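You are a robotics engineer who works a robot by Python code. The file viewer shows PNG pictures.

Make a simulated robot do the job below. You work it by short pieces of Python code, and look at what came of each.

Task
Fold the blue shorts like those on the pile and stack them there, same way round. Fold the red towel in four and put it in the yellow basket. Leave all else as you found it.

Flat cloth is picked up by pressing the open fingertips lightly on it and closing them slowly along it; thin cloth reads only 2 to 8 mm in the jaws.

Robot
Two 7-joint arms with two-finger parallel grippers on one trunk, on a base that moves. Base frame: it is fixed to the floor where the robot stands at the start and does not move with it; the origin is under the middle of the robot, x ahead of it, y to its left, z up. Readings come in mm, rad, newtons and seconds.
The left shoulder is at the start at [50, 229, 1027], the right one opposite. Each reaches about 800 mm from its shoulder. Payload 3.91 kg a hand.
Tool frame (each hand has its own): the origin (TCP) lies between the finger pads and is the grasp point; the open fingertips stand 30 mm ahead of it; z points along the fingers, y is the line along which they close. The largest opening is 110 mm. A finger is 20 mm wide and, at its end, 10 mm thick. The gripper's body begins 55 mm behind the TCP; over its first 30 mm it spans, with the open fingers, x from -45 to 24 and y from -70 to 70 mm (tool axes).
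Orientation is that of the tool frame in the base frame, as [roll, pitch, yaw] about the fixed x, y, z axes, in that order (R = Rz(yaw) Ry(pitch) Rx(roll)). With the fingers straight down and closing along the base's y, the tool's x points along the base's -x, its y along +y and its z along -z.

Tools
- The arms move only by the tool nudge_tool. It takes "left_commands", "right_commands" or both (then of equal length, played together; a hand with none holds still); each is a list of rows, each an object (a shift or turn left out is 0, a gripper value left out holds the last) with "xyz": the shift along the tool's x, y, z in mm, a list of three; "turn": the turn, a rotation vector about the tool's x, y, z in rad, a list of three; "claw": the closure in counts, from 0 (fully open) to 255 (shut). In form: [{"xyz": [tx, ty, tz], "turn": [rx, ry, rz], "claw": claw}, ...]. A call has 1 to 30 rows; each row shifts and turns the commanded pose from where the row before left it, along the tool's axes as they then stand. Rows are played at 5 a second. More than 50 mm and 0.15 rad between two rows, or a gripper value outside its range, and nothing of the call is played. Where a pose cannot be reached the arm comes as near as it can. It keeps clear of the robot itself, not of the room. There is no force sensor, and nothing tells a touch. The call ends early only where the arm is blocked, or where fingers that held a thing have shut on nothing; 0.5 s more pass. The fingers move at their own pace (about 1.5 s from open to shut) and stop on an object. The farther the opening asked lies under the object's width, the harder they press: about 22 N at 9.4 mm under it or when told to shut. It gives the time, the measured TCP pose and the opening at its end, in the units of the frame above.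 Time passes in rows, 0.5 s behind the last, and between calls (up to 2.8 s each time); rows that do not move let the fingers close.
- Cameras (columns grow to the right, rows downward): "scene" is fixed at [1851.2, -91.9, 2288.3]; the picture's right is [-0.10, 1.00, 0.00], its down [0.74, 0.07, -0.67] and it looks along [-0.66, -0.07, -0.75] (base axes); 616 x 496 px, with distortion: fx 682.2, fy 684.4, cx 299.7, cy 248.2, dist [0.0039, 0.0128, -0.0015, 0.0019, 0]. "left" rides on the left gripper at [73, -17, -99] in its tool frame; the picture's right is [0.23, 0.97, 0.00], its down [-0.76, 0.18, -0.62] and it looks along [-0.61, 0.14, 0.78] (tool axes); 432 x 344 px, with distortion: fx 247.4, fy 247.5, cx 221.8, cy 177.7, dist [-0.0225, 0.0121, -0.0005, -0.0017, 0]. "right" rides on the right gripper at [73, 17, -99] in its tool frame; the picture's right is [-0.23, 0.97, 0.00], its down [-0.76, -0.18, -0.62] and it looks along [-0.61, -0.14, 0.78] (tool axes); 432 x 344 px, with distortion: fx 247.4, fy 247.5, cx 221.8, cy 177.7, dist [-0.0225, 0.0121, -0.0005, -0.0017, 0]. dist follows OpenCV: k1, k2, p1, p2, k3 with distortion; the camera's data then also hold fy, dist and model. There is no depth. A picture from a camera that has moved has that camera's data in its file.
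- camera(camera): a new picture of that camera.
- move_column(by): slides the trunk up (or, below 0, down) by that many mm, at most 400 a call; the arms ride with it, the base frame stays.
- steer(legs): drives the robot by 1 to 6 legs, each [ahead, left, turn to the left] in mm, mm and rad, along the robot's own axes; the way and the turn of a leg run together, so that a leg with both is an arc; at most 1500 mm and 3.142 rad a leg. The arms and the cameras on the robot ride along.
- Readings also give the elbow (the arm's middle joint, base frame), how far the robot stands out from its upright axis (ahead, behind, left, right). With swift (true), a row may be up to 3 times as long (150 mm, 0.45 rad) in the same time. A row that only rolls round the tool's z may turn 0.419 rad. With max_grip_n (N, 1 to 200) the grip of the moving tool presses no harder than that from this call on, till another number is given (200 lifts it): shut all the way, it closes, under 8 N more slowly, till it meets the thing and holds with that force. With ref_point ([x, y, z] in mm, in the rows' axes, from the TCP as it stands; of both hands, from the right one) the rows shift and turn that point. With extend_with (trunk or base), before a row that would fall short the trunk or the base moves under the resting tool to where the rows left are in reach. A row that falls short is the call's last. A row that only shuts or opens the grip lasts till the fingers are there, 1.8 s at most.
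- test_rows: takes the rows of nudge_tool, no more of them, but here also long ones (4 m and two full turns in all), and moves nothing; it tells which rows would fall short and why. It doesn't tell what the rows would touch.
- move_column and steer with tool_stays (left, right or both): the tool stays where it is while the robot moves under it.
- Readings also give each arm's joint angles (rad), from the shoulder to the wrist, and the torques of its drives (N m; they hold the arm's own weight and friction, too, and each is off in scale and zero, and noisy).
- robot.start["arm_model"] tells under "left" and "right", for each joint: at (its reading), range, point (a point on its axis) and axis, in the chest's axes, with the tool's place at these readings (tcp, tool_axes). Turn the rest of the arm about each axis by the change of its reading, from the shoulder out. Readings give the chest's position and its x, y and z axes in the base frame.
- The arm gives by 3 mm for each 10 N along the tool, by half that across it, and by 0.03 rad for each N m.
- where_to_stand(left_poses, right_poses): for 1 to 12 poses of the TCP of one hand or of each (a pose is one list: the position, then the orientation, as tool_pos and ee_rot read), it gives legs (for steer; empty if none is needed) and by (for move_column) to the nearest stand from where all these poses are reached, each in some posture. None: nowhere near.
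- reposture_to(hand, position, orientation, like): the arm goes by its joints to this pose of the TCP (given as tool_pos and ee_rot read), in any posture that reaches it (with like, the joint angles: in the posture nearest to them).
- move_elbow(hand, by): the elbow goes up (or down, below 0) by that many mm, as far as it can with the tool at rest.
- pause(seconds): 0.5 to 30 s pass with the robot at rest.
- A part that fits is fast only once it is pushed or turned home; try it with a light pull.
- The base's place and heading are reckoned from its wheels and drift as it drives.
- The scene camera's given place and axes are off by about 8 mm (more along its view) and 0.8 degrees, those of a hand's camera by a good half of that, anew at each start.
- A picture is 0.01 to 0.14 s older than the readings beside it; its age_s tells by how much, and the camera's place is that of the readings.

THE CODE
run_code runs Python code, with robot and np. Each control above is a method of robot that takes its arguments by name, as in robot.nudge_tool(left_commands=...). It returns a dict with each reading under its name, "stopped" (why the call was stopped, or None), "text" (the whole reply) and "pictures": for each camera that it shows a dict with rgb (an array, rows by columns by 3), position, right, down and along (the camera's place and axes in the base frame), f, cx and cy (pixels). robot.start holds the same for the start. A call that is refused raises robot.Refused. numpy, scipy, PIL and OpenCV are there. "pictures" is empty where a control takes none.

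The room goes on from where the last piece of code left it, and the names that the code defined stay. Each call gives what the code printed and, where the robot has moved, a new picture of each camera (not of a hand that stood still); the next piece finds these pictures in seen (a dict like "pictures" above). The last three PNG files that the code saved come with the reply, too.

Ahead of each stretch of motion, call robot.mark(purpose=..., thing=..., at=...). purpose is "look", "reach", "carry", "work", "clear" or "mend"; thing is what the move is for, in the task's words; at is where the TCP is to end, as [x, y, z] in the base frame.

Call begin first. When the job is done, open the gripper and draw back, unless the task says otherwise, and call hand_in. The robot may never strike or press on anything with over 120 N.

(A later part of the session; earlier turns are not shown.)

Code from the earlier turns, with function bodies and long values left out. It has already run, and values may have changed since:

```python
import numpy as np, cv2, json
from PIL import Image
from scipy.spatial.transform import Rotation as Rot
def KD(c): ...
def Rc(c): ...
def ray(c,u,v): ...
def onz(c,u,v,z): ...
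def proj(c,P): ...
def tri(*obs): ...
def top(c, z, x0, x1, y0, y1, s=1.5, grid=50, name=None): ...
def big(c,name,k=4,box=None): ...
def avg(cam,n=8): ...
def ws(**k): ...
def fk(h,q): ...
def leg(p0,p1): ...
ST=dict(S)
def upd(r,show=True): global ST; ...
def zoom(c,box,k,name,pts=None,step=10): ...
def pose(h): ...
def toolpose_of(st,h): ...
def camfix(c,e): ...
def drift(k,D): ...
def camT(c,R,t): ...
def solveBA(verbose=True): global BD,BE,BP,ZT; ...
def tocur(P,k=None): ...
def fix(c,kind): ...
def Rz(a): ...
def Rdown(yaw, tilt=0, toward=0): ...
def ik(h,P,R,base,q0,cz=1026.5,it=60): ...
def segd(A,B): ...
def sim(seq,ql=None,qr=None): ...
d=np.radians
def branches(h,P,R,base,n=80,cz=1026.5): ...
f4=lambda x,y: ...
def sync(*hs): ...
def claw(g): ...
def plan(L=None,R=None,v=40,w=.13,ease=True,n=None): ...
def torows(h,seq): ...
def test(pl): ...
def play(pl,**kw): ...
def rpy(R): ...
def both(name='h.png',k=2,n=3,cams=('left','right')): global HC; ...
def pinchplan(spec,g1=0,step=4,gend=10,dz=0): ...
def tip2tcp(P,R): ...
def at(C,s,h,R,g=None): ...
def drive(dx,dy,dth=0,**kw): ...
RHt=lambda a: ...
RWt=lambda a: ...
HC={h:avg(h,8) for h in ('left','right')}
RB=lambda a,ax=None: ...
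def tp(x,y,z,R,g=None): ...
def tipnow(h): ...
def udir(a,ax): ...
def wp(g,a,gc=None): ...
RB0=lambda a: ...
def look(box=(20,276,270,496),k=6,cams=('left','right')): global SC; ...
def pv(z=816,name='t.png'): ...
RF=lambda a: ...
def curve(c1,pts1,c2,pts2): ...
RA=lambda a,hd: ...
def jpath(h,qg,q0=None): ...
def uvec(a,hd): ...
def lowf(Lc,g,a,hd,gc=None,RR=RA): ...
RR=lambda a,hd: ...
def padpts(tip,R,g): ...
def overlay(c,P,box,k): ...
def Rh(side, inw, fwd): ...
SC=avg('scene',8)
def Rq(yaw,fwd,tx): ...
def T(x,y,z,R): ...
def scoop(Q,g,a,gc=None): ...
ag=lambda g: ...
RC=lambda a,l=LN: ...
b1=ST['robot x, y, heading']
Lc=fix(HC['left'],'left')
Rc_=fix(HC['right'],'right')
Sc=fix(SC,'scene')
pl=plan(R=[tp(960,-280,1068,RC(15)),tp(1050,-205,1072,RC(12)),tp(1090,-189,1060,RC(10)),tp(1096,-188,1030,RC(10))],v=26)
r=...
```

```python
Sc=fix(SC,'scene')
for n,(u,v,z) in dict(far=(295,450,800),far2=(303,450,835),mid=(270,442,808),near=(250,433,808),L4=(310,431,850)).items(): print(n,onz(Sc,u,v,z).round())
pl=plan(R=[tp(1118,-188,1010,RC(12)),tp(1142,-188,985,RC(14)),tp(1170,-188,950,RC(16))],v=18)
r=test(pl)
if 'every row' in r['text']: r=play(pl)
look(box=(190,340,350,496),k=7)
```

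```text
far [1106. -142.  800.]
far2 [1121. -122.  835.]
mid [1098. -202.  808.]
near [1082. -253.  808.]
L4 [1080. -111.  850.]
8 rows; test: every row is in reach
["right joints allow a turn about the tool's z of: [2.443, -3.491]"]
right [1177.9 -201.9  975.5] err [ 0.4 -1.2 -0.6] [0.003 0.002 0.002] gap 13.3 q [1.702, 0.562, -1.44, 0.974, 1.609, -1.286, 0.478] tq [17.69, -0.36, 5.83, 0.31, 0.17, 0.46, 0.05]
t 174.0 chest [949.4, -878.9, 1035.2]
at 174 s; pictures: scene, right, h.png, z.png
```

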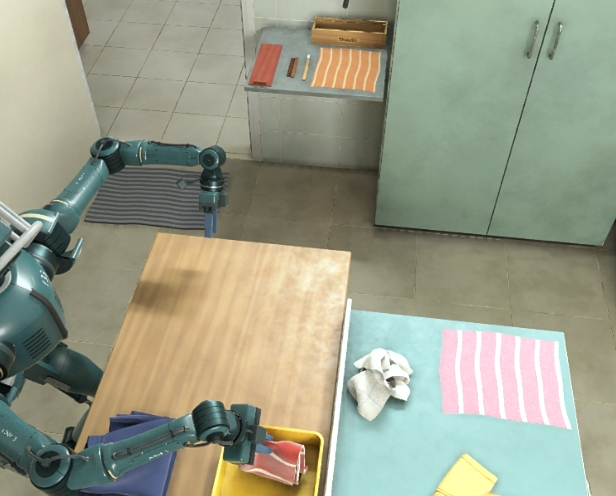

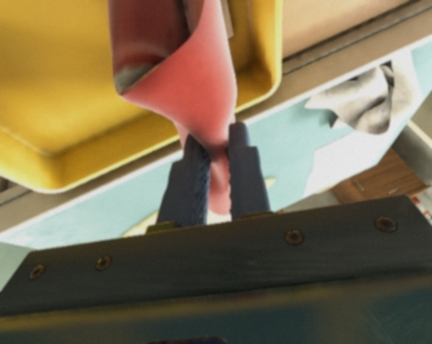

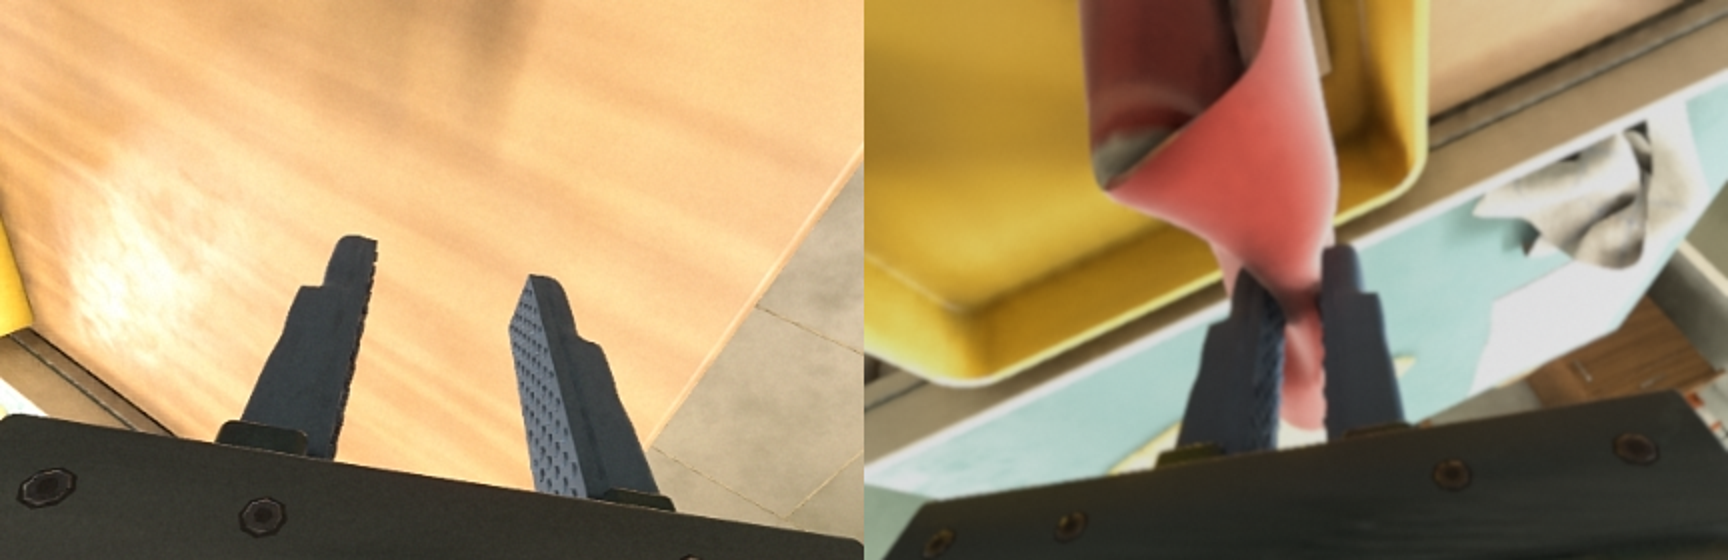

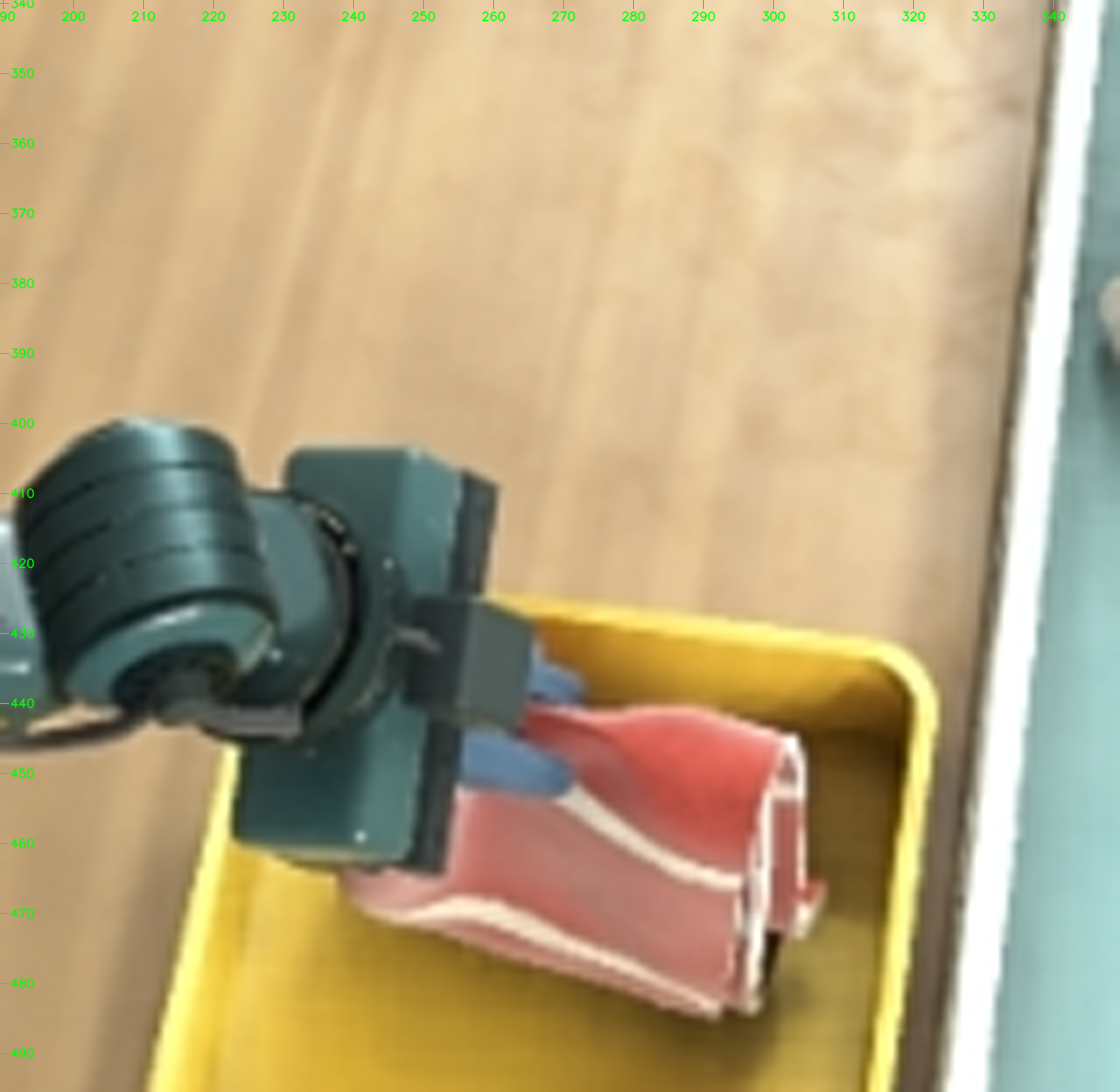

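```python
Rc_=fix(HC['right'],'right');Sc=fix(SC,'scene')
print(onz(Sc,307,466,795).round(),onz(Sc,307,466,805).round(),onz(Rc_,233,36,788).round(),onz(Rc_,233,36,800).round(),tri((Sc,307,466),(Rc_,233,36)))
zoom(HC['right'],(170,0,300,110),8,'a.png')
o=[top(Rc_,z,1040,1420,-240,-50,2.4,grid=20) for z in (786,838)]
Image.fromarray(np.concatenate(o,1)).save('b.png')
```

```text
[1139. -110.  795.] [1144. -110.  805.] [1103. -135.  788.] [1106. -144.  800.] (array([1102.14507562, -110.50596465,  744.07873817]), [12.6, 12.6])
at 174 s; pictures: a.png, b.png
```

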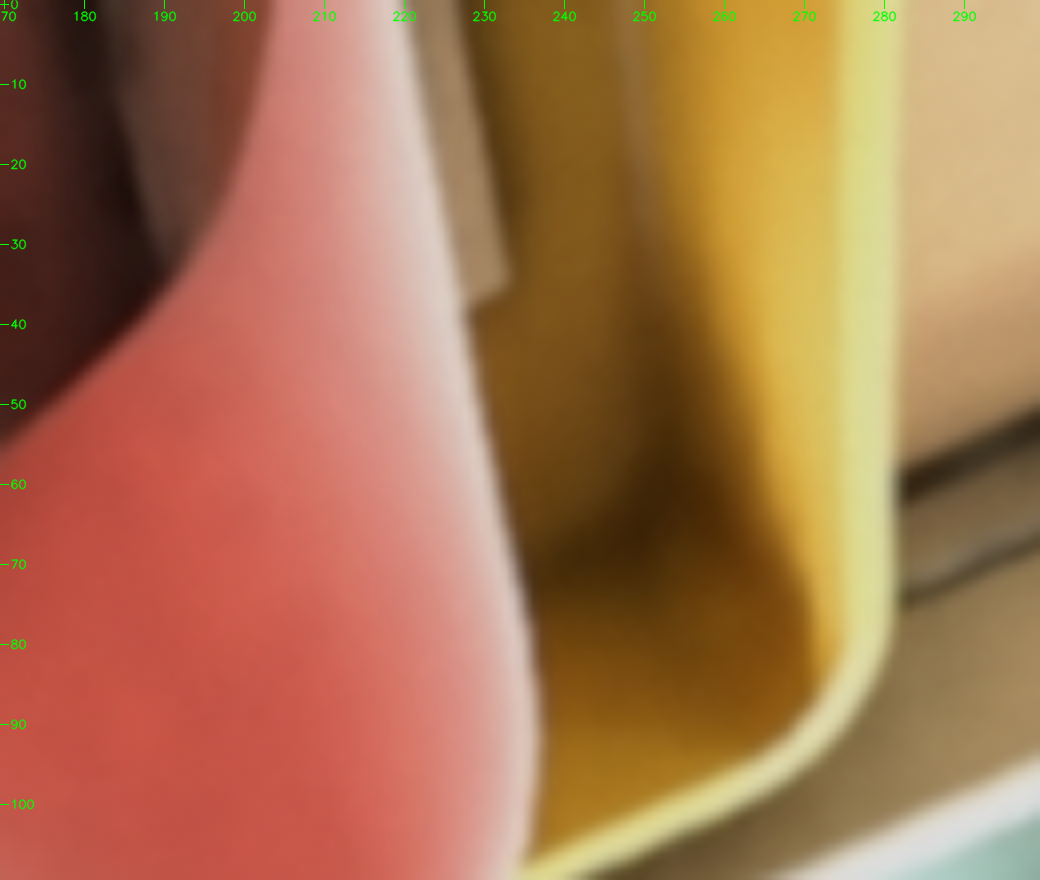

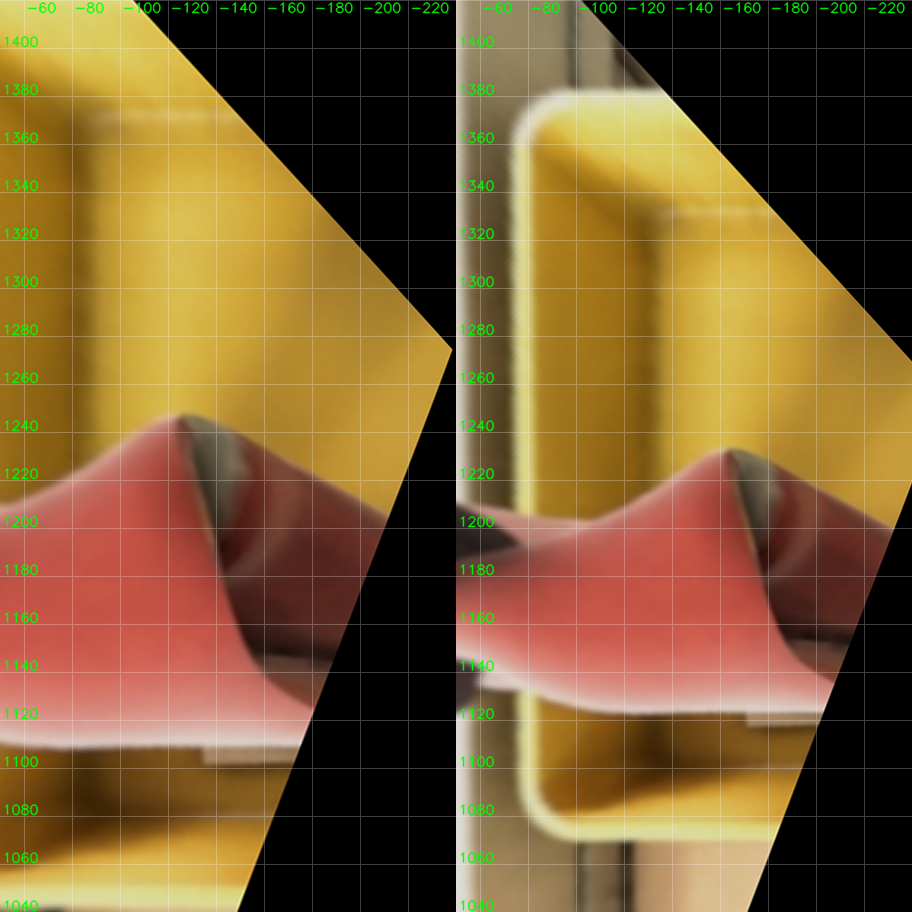

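```python
def handpts(P,R,g):
    pts=[]
    for s in(-1,1):
        for z in np.linspace(30,-55,18):
            th=10 if z>12 else 16+(12-z)*.15
            for x in(-12,12):
                for y in(g/2,g/2+th): pts.append([x,s*y,z])
    for x in np.linspace(-45,24,6):
        for y in np.linspace(-70,70,15): pts.append([x,y,-55]);pts.append([x,y,-85])
    for a in(-20,20):
        for b in(-20,20):
            for c in(-20,20): pts.append([73+a,17+b,-99+c])
    return P+np.array(pts)@R.T
BW=np.array([[x,y,z] for z in np.linspace(785,838,8) for x,y in [(1374,y) for y in np.linspace(-300,-80,45)]+[(1382,y) for y in np.linspace(-300,-80,45)]+[(x,-299) for x in np.linspace(1080,1380,60)]+[(x,-307) for x in np.linspace(1080,1380,60)]])
def clr(P,R,g):
    H=handpts(P,R,max(g,14));return round(np.linalg.norm(H[:,None]-BW[None],axis=2).min()),round(H[:,2].min())
Wd=[tp(1190,-188,915,RC(18)),tp(1233,-188,864,RC(21)),tp(1272,-188,828,RC(23)),tp(1295,-188,809,RC(24))]
for w in Wd: print(clr(w[0],w[1],14))
Wo=[tp(1302,-188,809,RC(21),28),tp(1309,-188,810,RC(16),42),tp(1312,-188,812,RC(13),48)]
for w in Wo: print(clr(*w))
pl=plan(R=Wd,v=18);r=test(pl)
if 'every row' in r['text']: r=play(pl)
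look(box=(190,380,350,496),k=7,cams=('right',))
```

```text
(120, 905)
(81, 853)
(27, 817)
(6, 797)
(12, 796)
(12, 797)
(10, 799)
12 rows; test: every row is in reach
["right joints allow a turn about the tool's z of: [2.967, -2.967]"]
right [1305.5 -201.7  834.2] err [-0.6 -1.   0.4] [-0.003  0.002  0.003] gap 13.3 q [1.391, 0.7, -1.309, 0.737, 1.784, -1.126, 0.017] tq [15.23, 1.47, 4.47, 0.59, 0.11, 0.17, -0.03]
t 177.2 chest [949.5, -879.4, 1036.3]
at 177 s; pictures: scene, right, h.png, z.png
```

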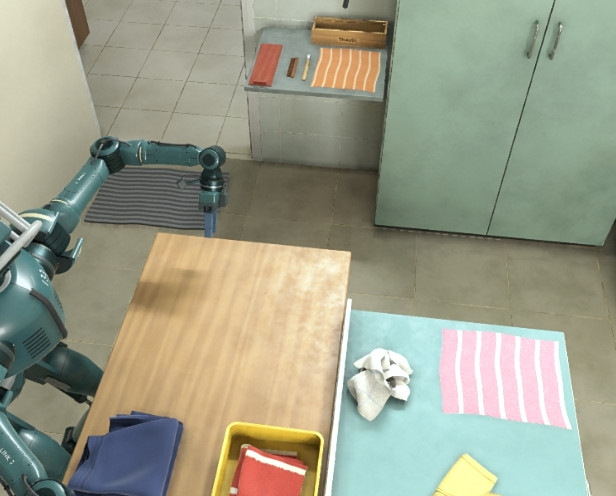

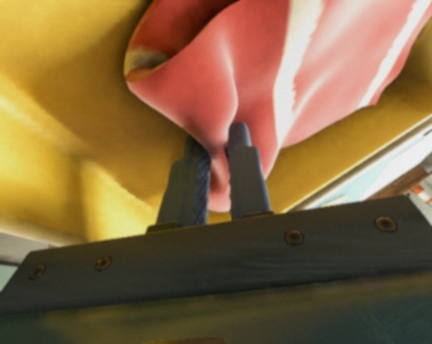

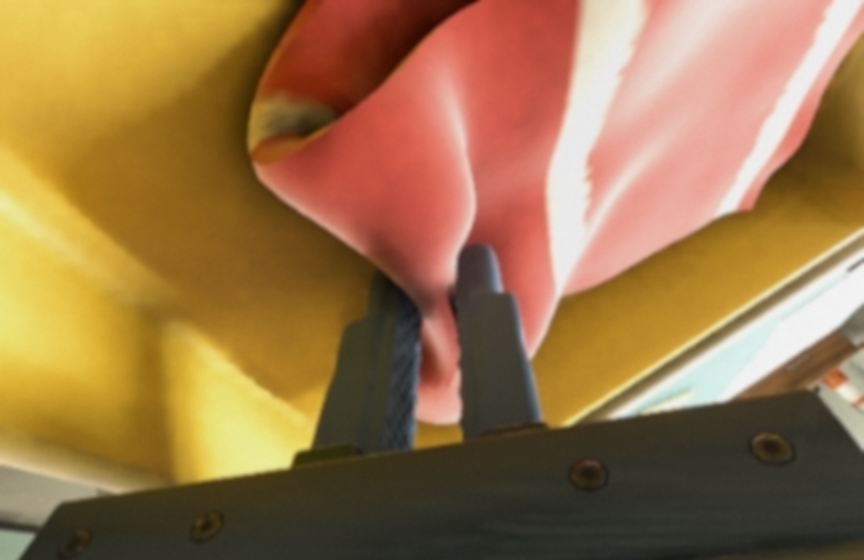

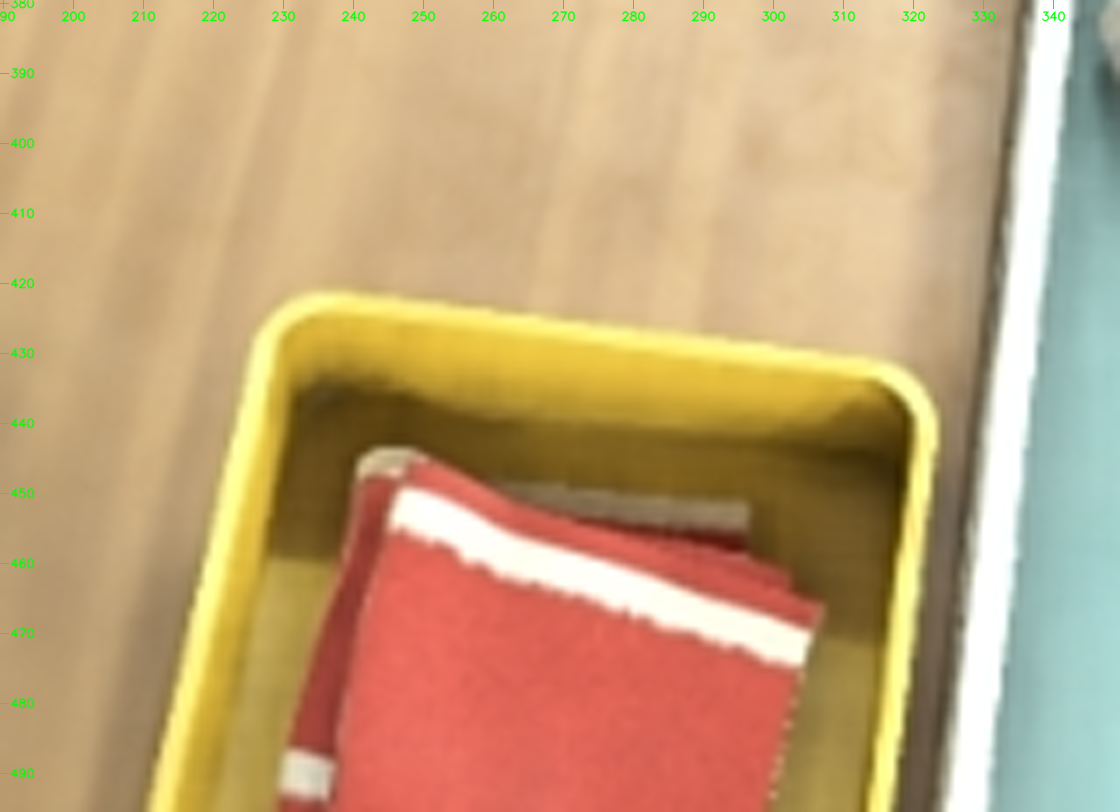

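```python
robot.mark(purpose='clear',thing='red towel',at=[1290,-215,930])
seq=Wo+[tp(1313,-188,818,RC(12),48),tp(1314,-188,832,RC(12),48),tp(1312,-189,855,RC(12),48),tp(1303,-192,882,RC(12),48),tp(1292,-197,900,RC(12),48)]
for w in seq: print(clr(*w),end=' ')
pl={'right':seq};r=test(pl)
if 'every row' in r['text']: r=play(pl)
look(box=(190,380,350,496),k=7,cams=('right',))
```

```text
(12, 796) (12, 797) (10, 799) (12, 806) (16, 820) (29, 843) (50, 870) (71, 888) 8 rows; test: every row is in reach
["right joints allow a turn about the tool's z of: [2.793, -3.142]"]
right [1298.  -210.4  927. ] err [ 0.3 -0.7  0.4] [-0.005  0.003 -0.005] gap 47.7 q [1.62, 0.737, -1.436, 0.929, 1.611, -1.26, 0.236] tq [15.59, -0.63, 5.66, 0.12, 0.22, 0.41, -0.05]
t 179.3 chest [949.6, -879.2, 1035.8]
at 179 s; pictures: scene, right, h.png, z.png
```

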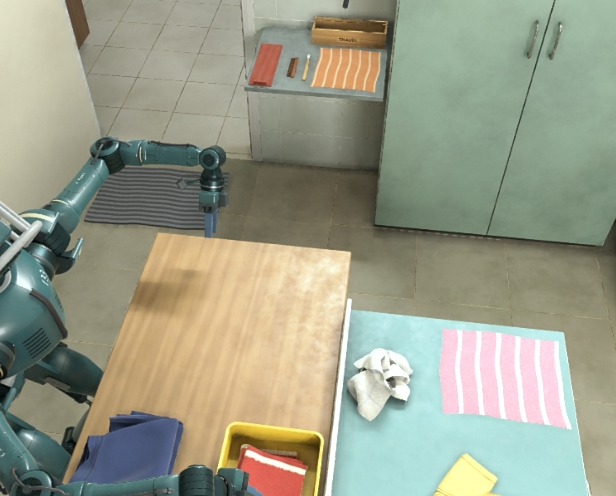

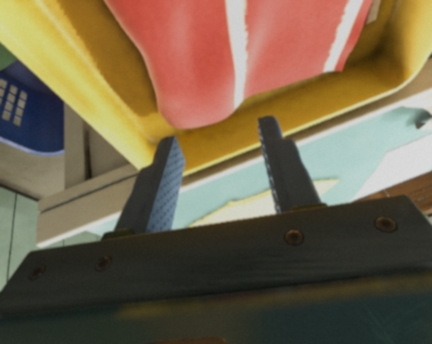

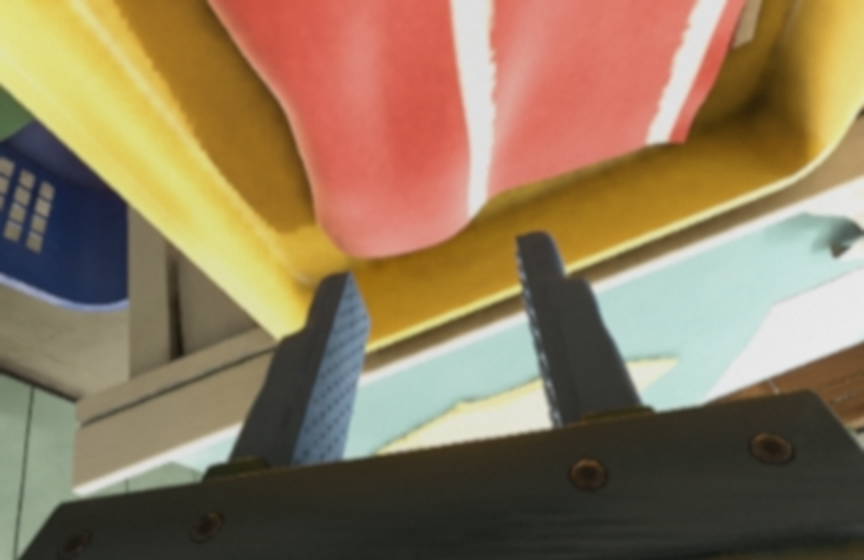

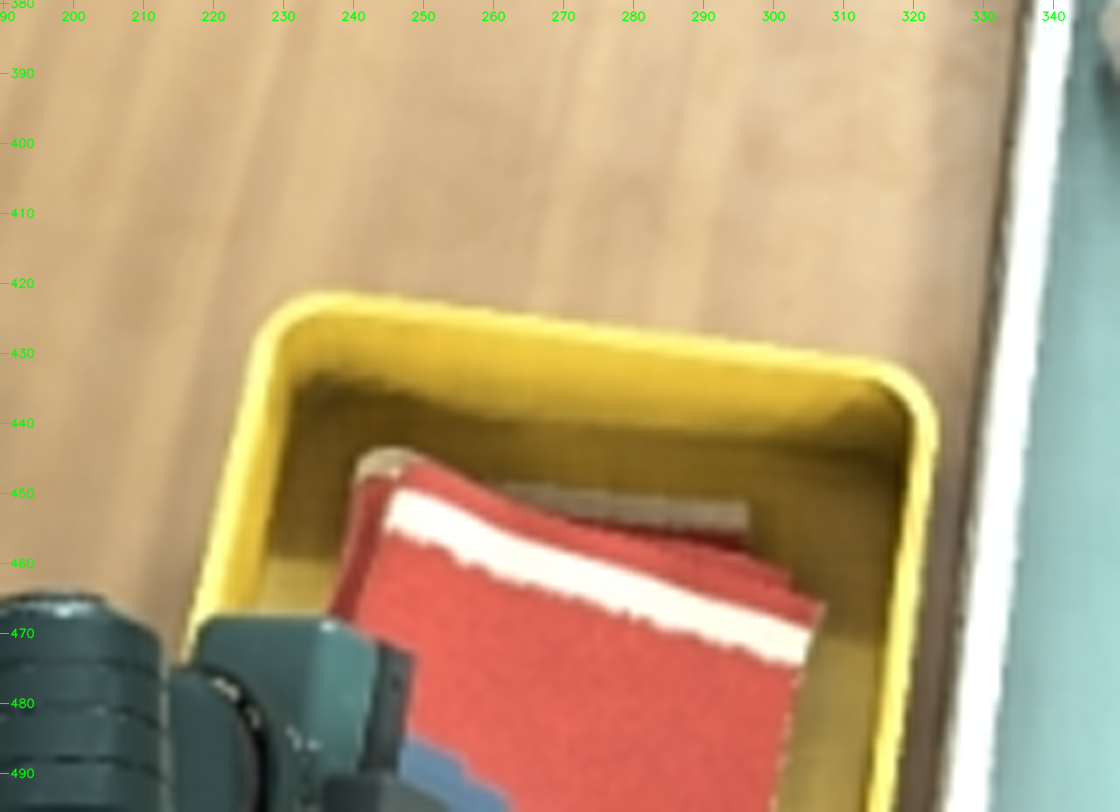

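```python
robot.mark(purpose='clear',thing='red towel',at=[1215,-322,970])
pl=plan(R=[tp(1255,-250,930,RC(6,15),48),tp(1215,-320,940,RC(0,4),48)],v=38);r=test(pl)
if 'every row' in r['text']: r=play(pl)
look(box=(190,380,350,496),k=7,cams=('right',))
Rc_=fix(HC['right'],'right');Sc=fix(SC,'scene');F5={'right':Rc_,'scene':Sc}
o=[top(c,z,1050,1400,-320,-60,2.6,grid=20) for c,z in ((Rc_,798),(Sc,798))]
Image.fromarray(np.concatenate(o,1)).save('b.png')
```

```text
5 rows; test: every row is in reach
["right joints allow a turn about the tool's z of: [2.443, -3.491]"]
right [1215.  -323.   969.8] err [ 0.  -0.9 -0.1] [-0.002 -0.002 -0.003] gap 47.7 q [1.785, 0.716, -1.525, 1.307, 1.639, -1.738, 0.607] tq [14.67, -1.36, 6.23, -0.68, 0.03, -0.01, -0.08]
t 180.7 chest [949.7, -879.0, 1037.9]
at 181 s; pictures: scene, right, h.png, z.png, b.png
```

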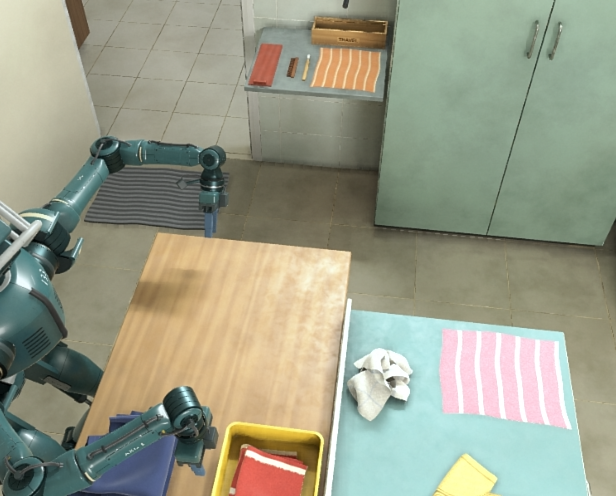

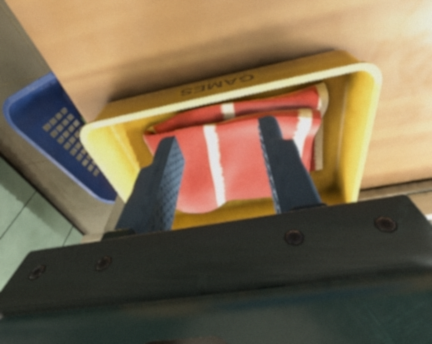

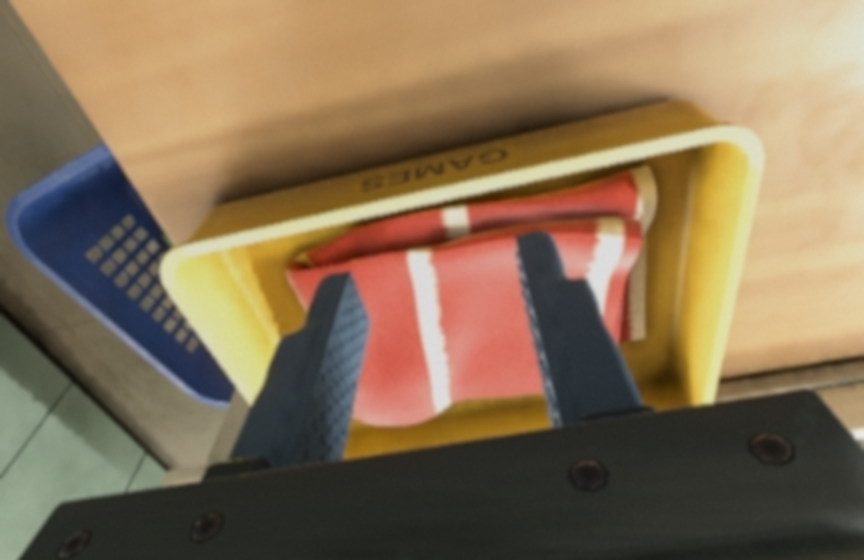

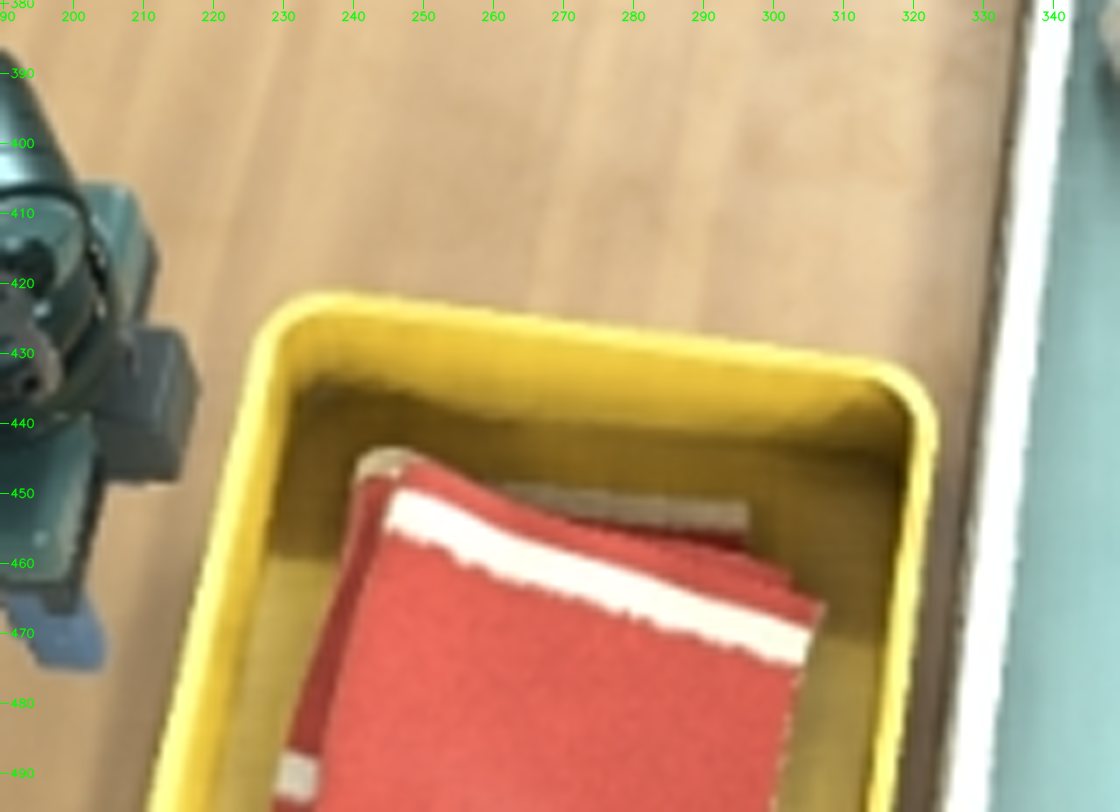

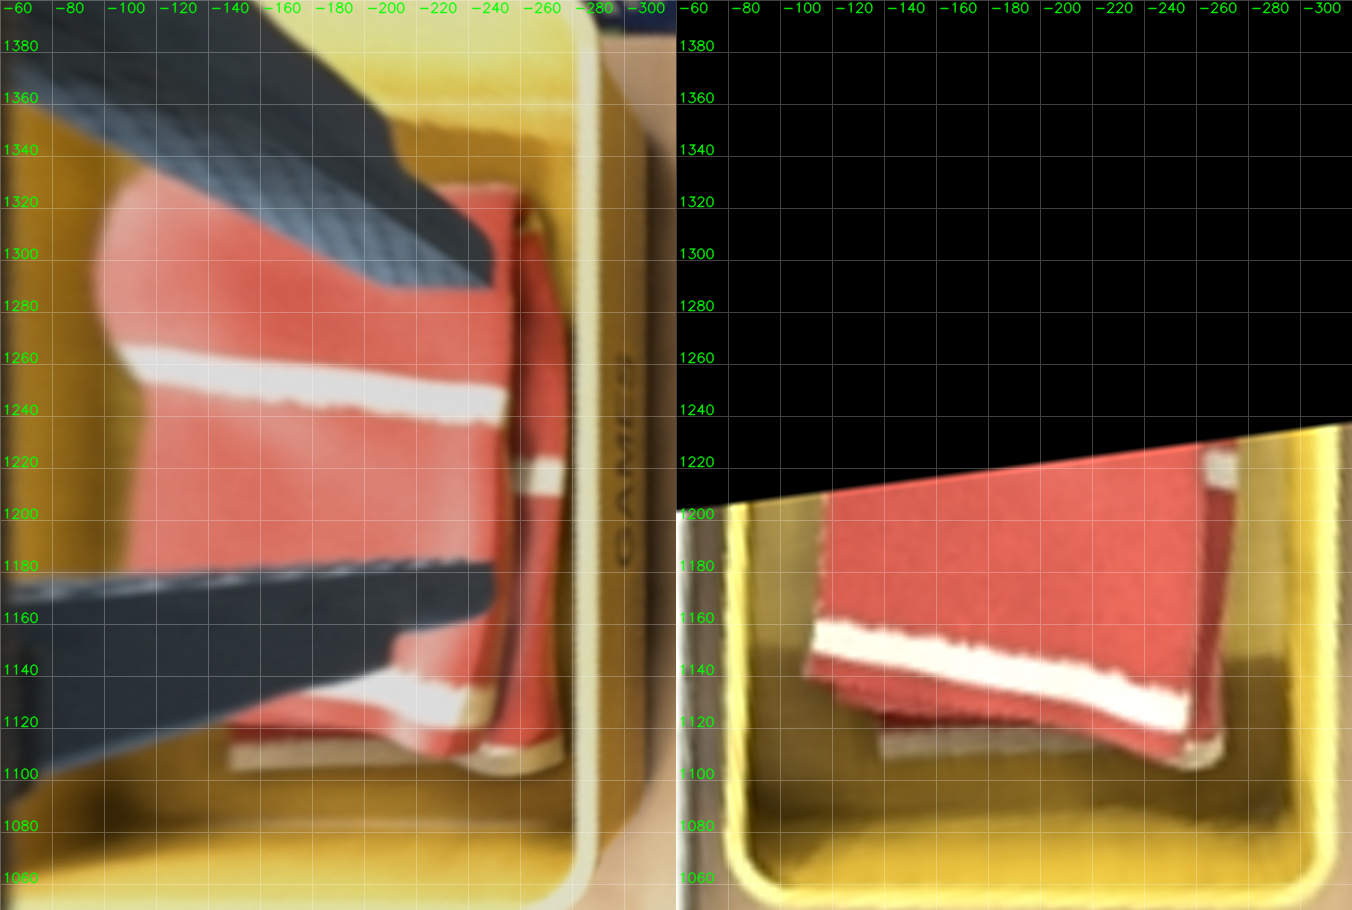

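```python
A=fix(seen['right'],'right')
print(A['position'].round(),Rc_['position'].round())
zoom(HC['right'],(130,70,350,225),7,'a.png')
zoom(SC,(225,435,320,496),14,'b.png')
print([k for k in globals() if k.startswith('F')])
```

```text
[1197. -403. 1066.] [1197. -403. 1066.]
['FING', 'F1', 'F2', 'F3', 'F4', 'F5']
at 181 s; pictures: a.png, b.png
```

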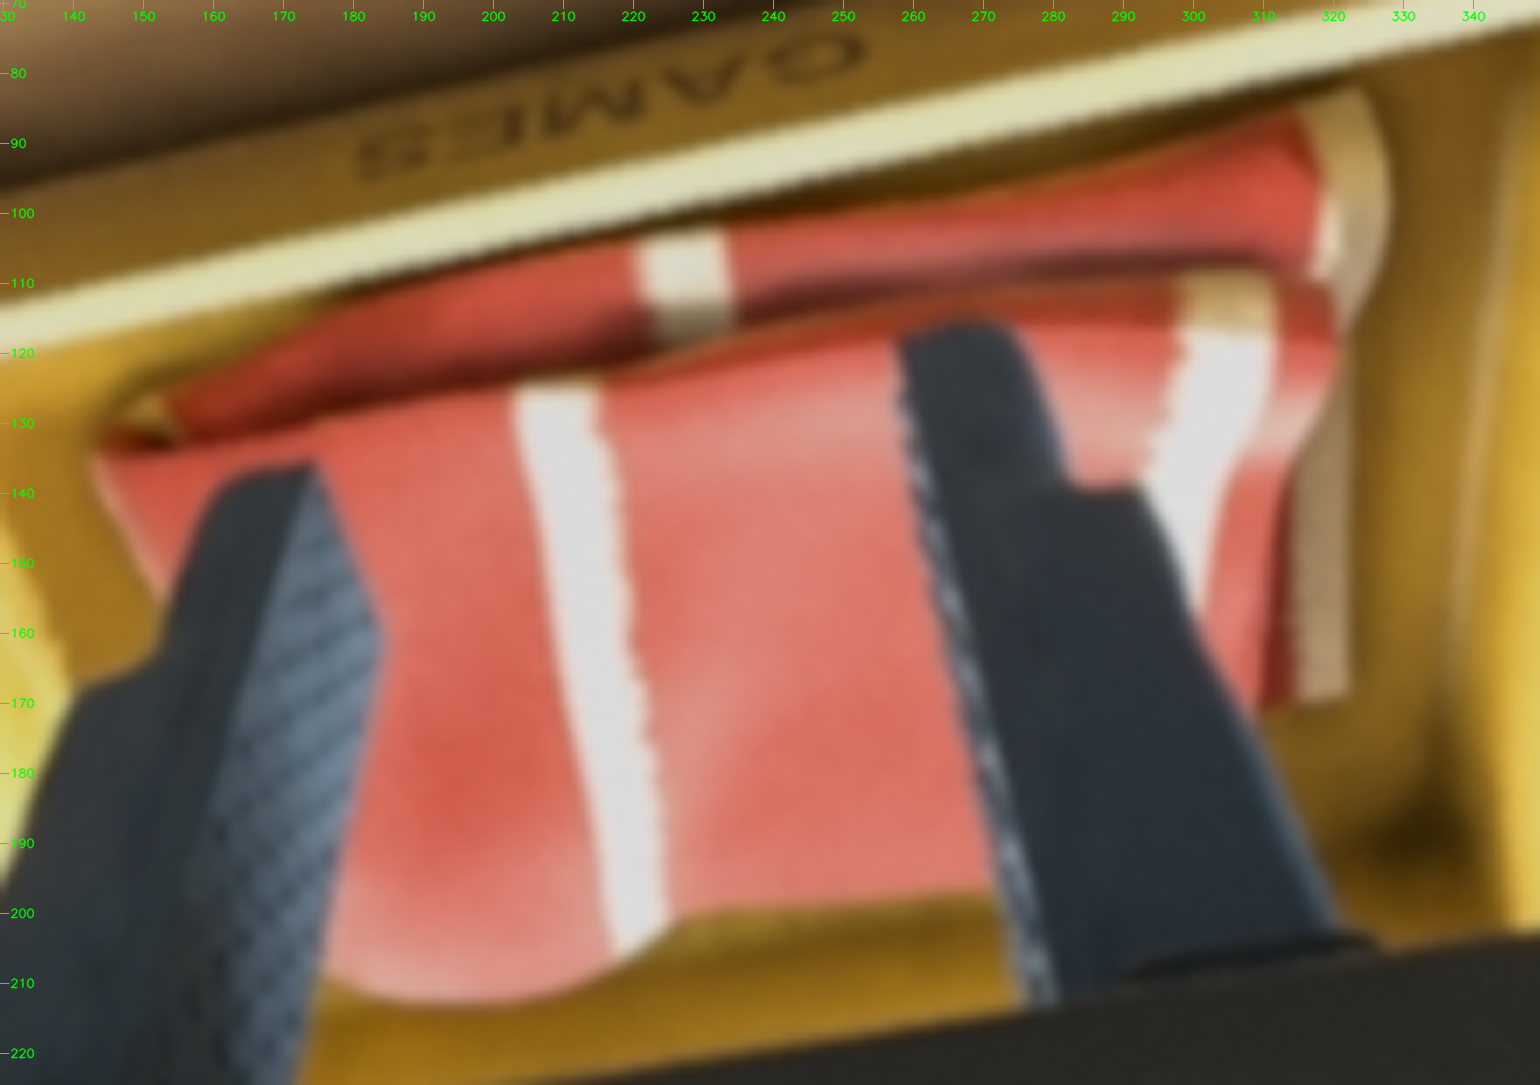

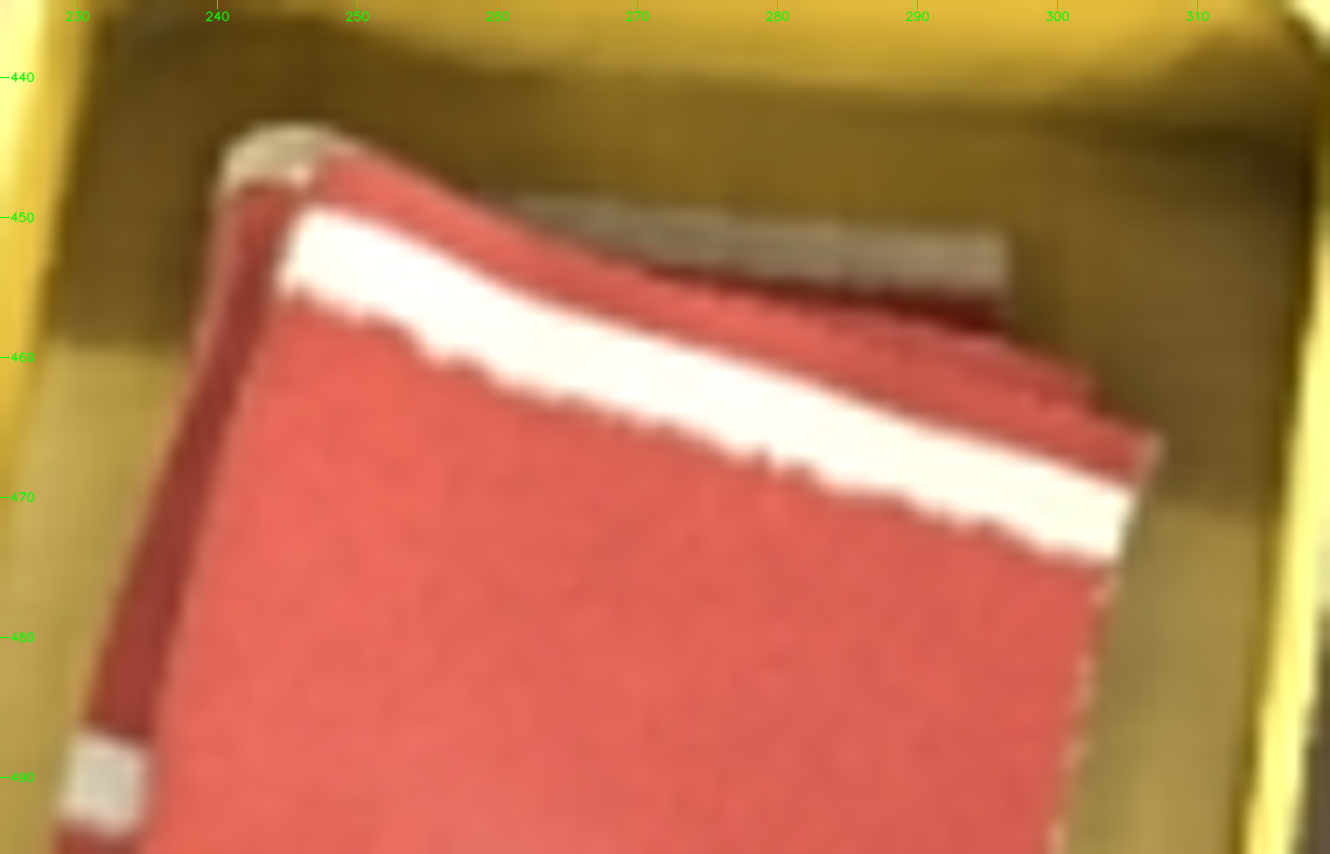

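```python
print('L1 far',tri((Rc_,322,168.5),(Sc,296.3,451.3)))
print('top near',tri((Rc_,305,112),(Sc,245,452)))
print('bottom near',tri((Rc_,227,108),(Sc,231.5,490)))
# earlier right view, rebuilt from its pose
p0=np.array([1298.,-210.4,927.]);R0=Rot.from_rotvec([-.005,.003,-.005]).as_matrix()@RC(12);p1,R1=pose('right')
M=R0@R1.T;E=dict(Rc_);E['position']=p0+M@(Rc_['position']-p1)
for k in('right','down','along'):E[k]=M@Rc_[k]
print('L1 far',tri((E,367,23.5),(Sc,296.3,451.3)))
print('L4 far',tri((E,342,71),(Sc,307.3,465.6)),'stripe',tri((E,329,72),(Sc,304.7,472)))
print('bulge',tri((E,238,107),(Rc_,221,204)))
curve(E,[(215,122),(187,128),(162,118)],Rc_,[(221,204),(208,211.5),(195,213),(183,211),(175,207),(165,198)])
S0=robot.start['pictures']['scene']['rgb'];S1=avg('scene',6)['rgb']
Image.fromarray(np.concatenate([S0,S1],1)).resize((1848,744),Image.BICUBIC).save('a.png')
```

```text
L1 far (array([1101.46153098, -139.6481119 ,  787.30436005]), [1.4, 1.4])
top near (array([1132.56135544, -254.8473837 ,  814.57436733]), [0.6, 0.6])
bottom near (array([1217.51568721, -270.68932169,  797.04091738]), [0.7, 0.7])
L1 far (array([1105.74990649, -138.60314113,  786.37122033]), [3.1, 3.1])
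L4 far (array([1142.20520554, -109.19951254,  806.62601401]), [1.1, 1.1]) stripe (array([1157.12156884, -113.27589583,  804.85466314]), [1.3, 1.3])
bulge (array([1260.04527944, -113.30115737,  802.81322946]), [1.2, 1.2])
(215, 122) [1288.9  -88.   790.3] 0.0
(187, 128) [1379.2  338.4  399.5] 0.0
(162, 118) [1339.5 -132.2  797.6] 0.1
at 181 s; pictures: a.png
```

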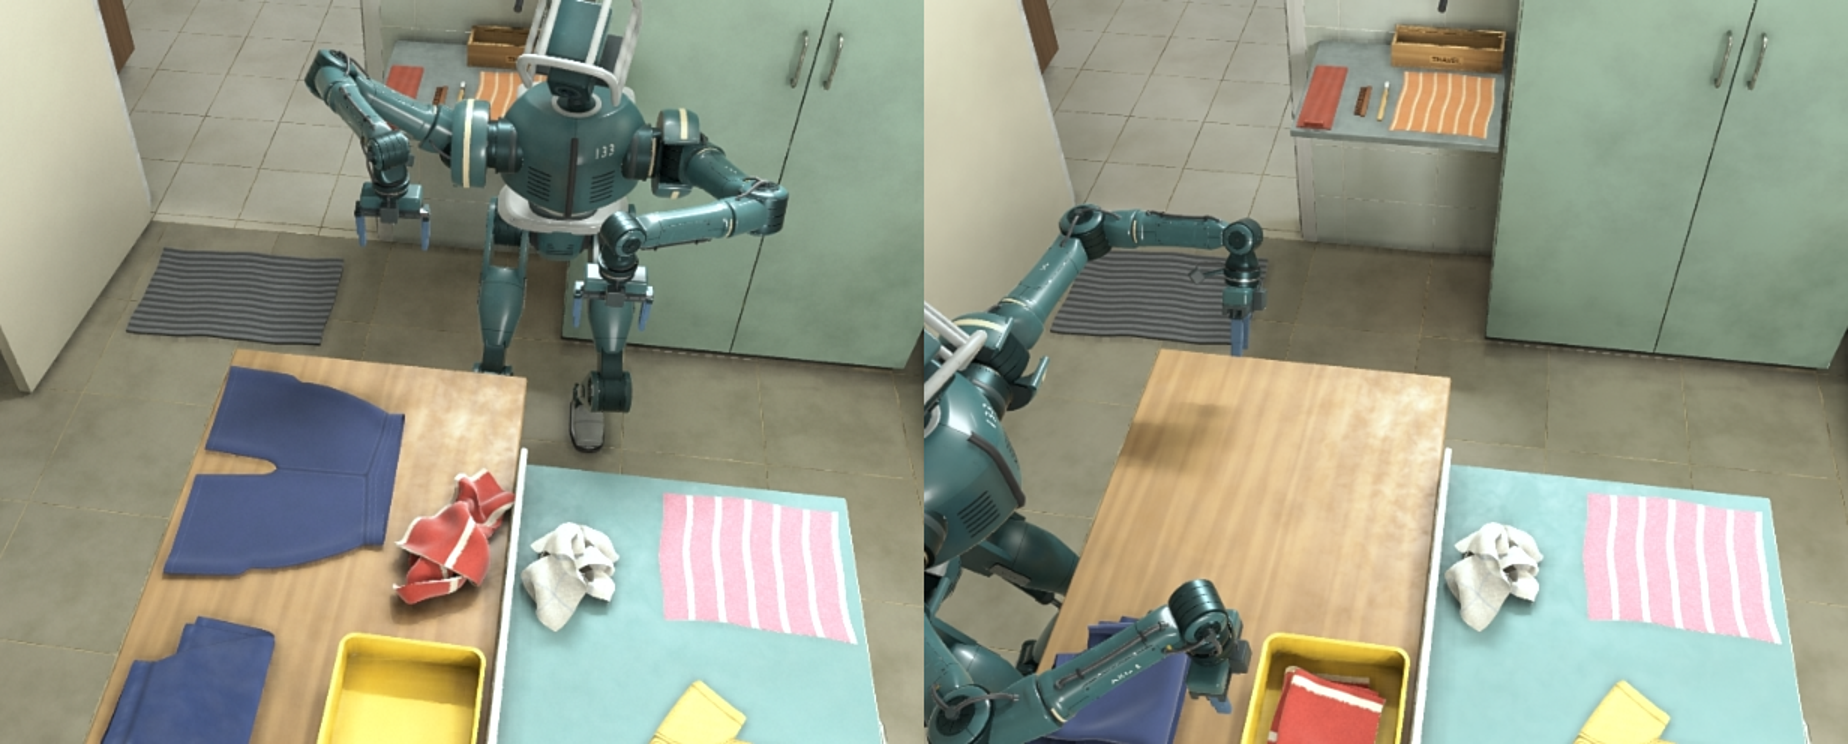

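```python
def sc2(Q,g,a,yaw=-4,gc=None,ln=24):
    Z=Rz(d(yaw));R=Z@Rq(-90,ln,a);c=Z@np.array([-np.cos(d(a)),0,-np.sin(d(a))])
    return (tip2tcp(np.array(Q,float)+c*g/2-10*R[:,0],R),R,g if gc is None else gc)
ag2=lambda g:min(15,np.degrees(np.arcsin(5/(g+6))))
BW=np.array([[x,y,z] for z in np.linspace(785,838,12) for x,y in [(xx,y) for xx in(1072,1080) for y in np.linspace(-300,-80,45)]+[(x,yy) for yy in(-299,-307,-86,-78) for x in np.linspace(1080,1380,60)]])
Q=np.array([1164,-176,794.5])
chk=[sc2(Q,47,ag2(47)),sc2(Q,25,ag2(25)),sc2(Q,10,ag2(10)),sc2(Q+[-18,-20,10],10,15,2),sc2(Q+[-18,-20,8],40,8,2)]
q=ST['right_joint angles']
for w in chk:
    q,e,a,A=ik('right',w[0],w[1],b1,q,1036,150);print(clr(*w),w[0].round(),round(e),round(np.linalg.norm(A[2]-A[0])))
pl=plan(R=[sc2(Q+[20,-60,105],47,4,-3,ln=17),sc2(Q+[0,0,45],47,ag2(47))],v=36);r=test(pl)
print([clr(*w) for w in pl['right']])
robot.mark(purpose='mend',thing='red towel',at=list(chk[0][0].round(0)))
if 'every row' in r['text']: r=play(pl)
look(box=(190,380,350,496),k=7,cams=('right',))
Rc_=fix(HC['right'],'right')
o=[top(Rc_,z,1060,1260,-300,-70,3,grid=20) for z in (787,803)]
Image.fromarray(np.concatenate(o,1)).save('b.png')
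```

```text
(9, 788) [1137. -177.  824.] 0 582
(15, 788) [1146. -178.  824.] 0 583
(7, 788) [1151. -178.  824.] 0 585
(20, 798) [1133. -200.  834.] 0 560
(1, 795) [1122. -200.  831.] 0 559
7 rows; test: every row is in reach
[(98, 935), (87, 924), (82, 910), (72, 893), (51, 873), (31, 847), (23, 833)]
["right joints allow a turn about the tool's z of: [2.443, -3.491]"]
right [1137.3 -177.9  868.6] err [-0.2 -0.7 -0. ] [ 0.    -0.001 -0.006] gap 47.7 q [1.614, 0.283, -1.662, 0.796, 1.337, -1.251, 0.623] tq [17.41, 0.58, 4.89, -0.47, -0.42, 0.32, -0.02]
t 182.5 chest [949.6, -879.2, 1036.3]
at 183 s; pictures: scene, right, h.png, z.png, b.png
```

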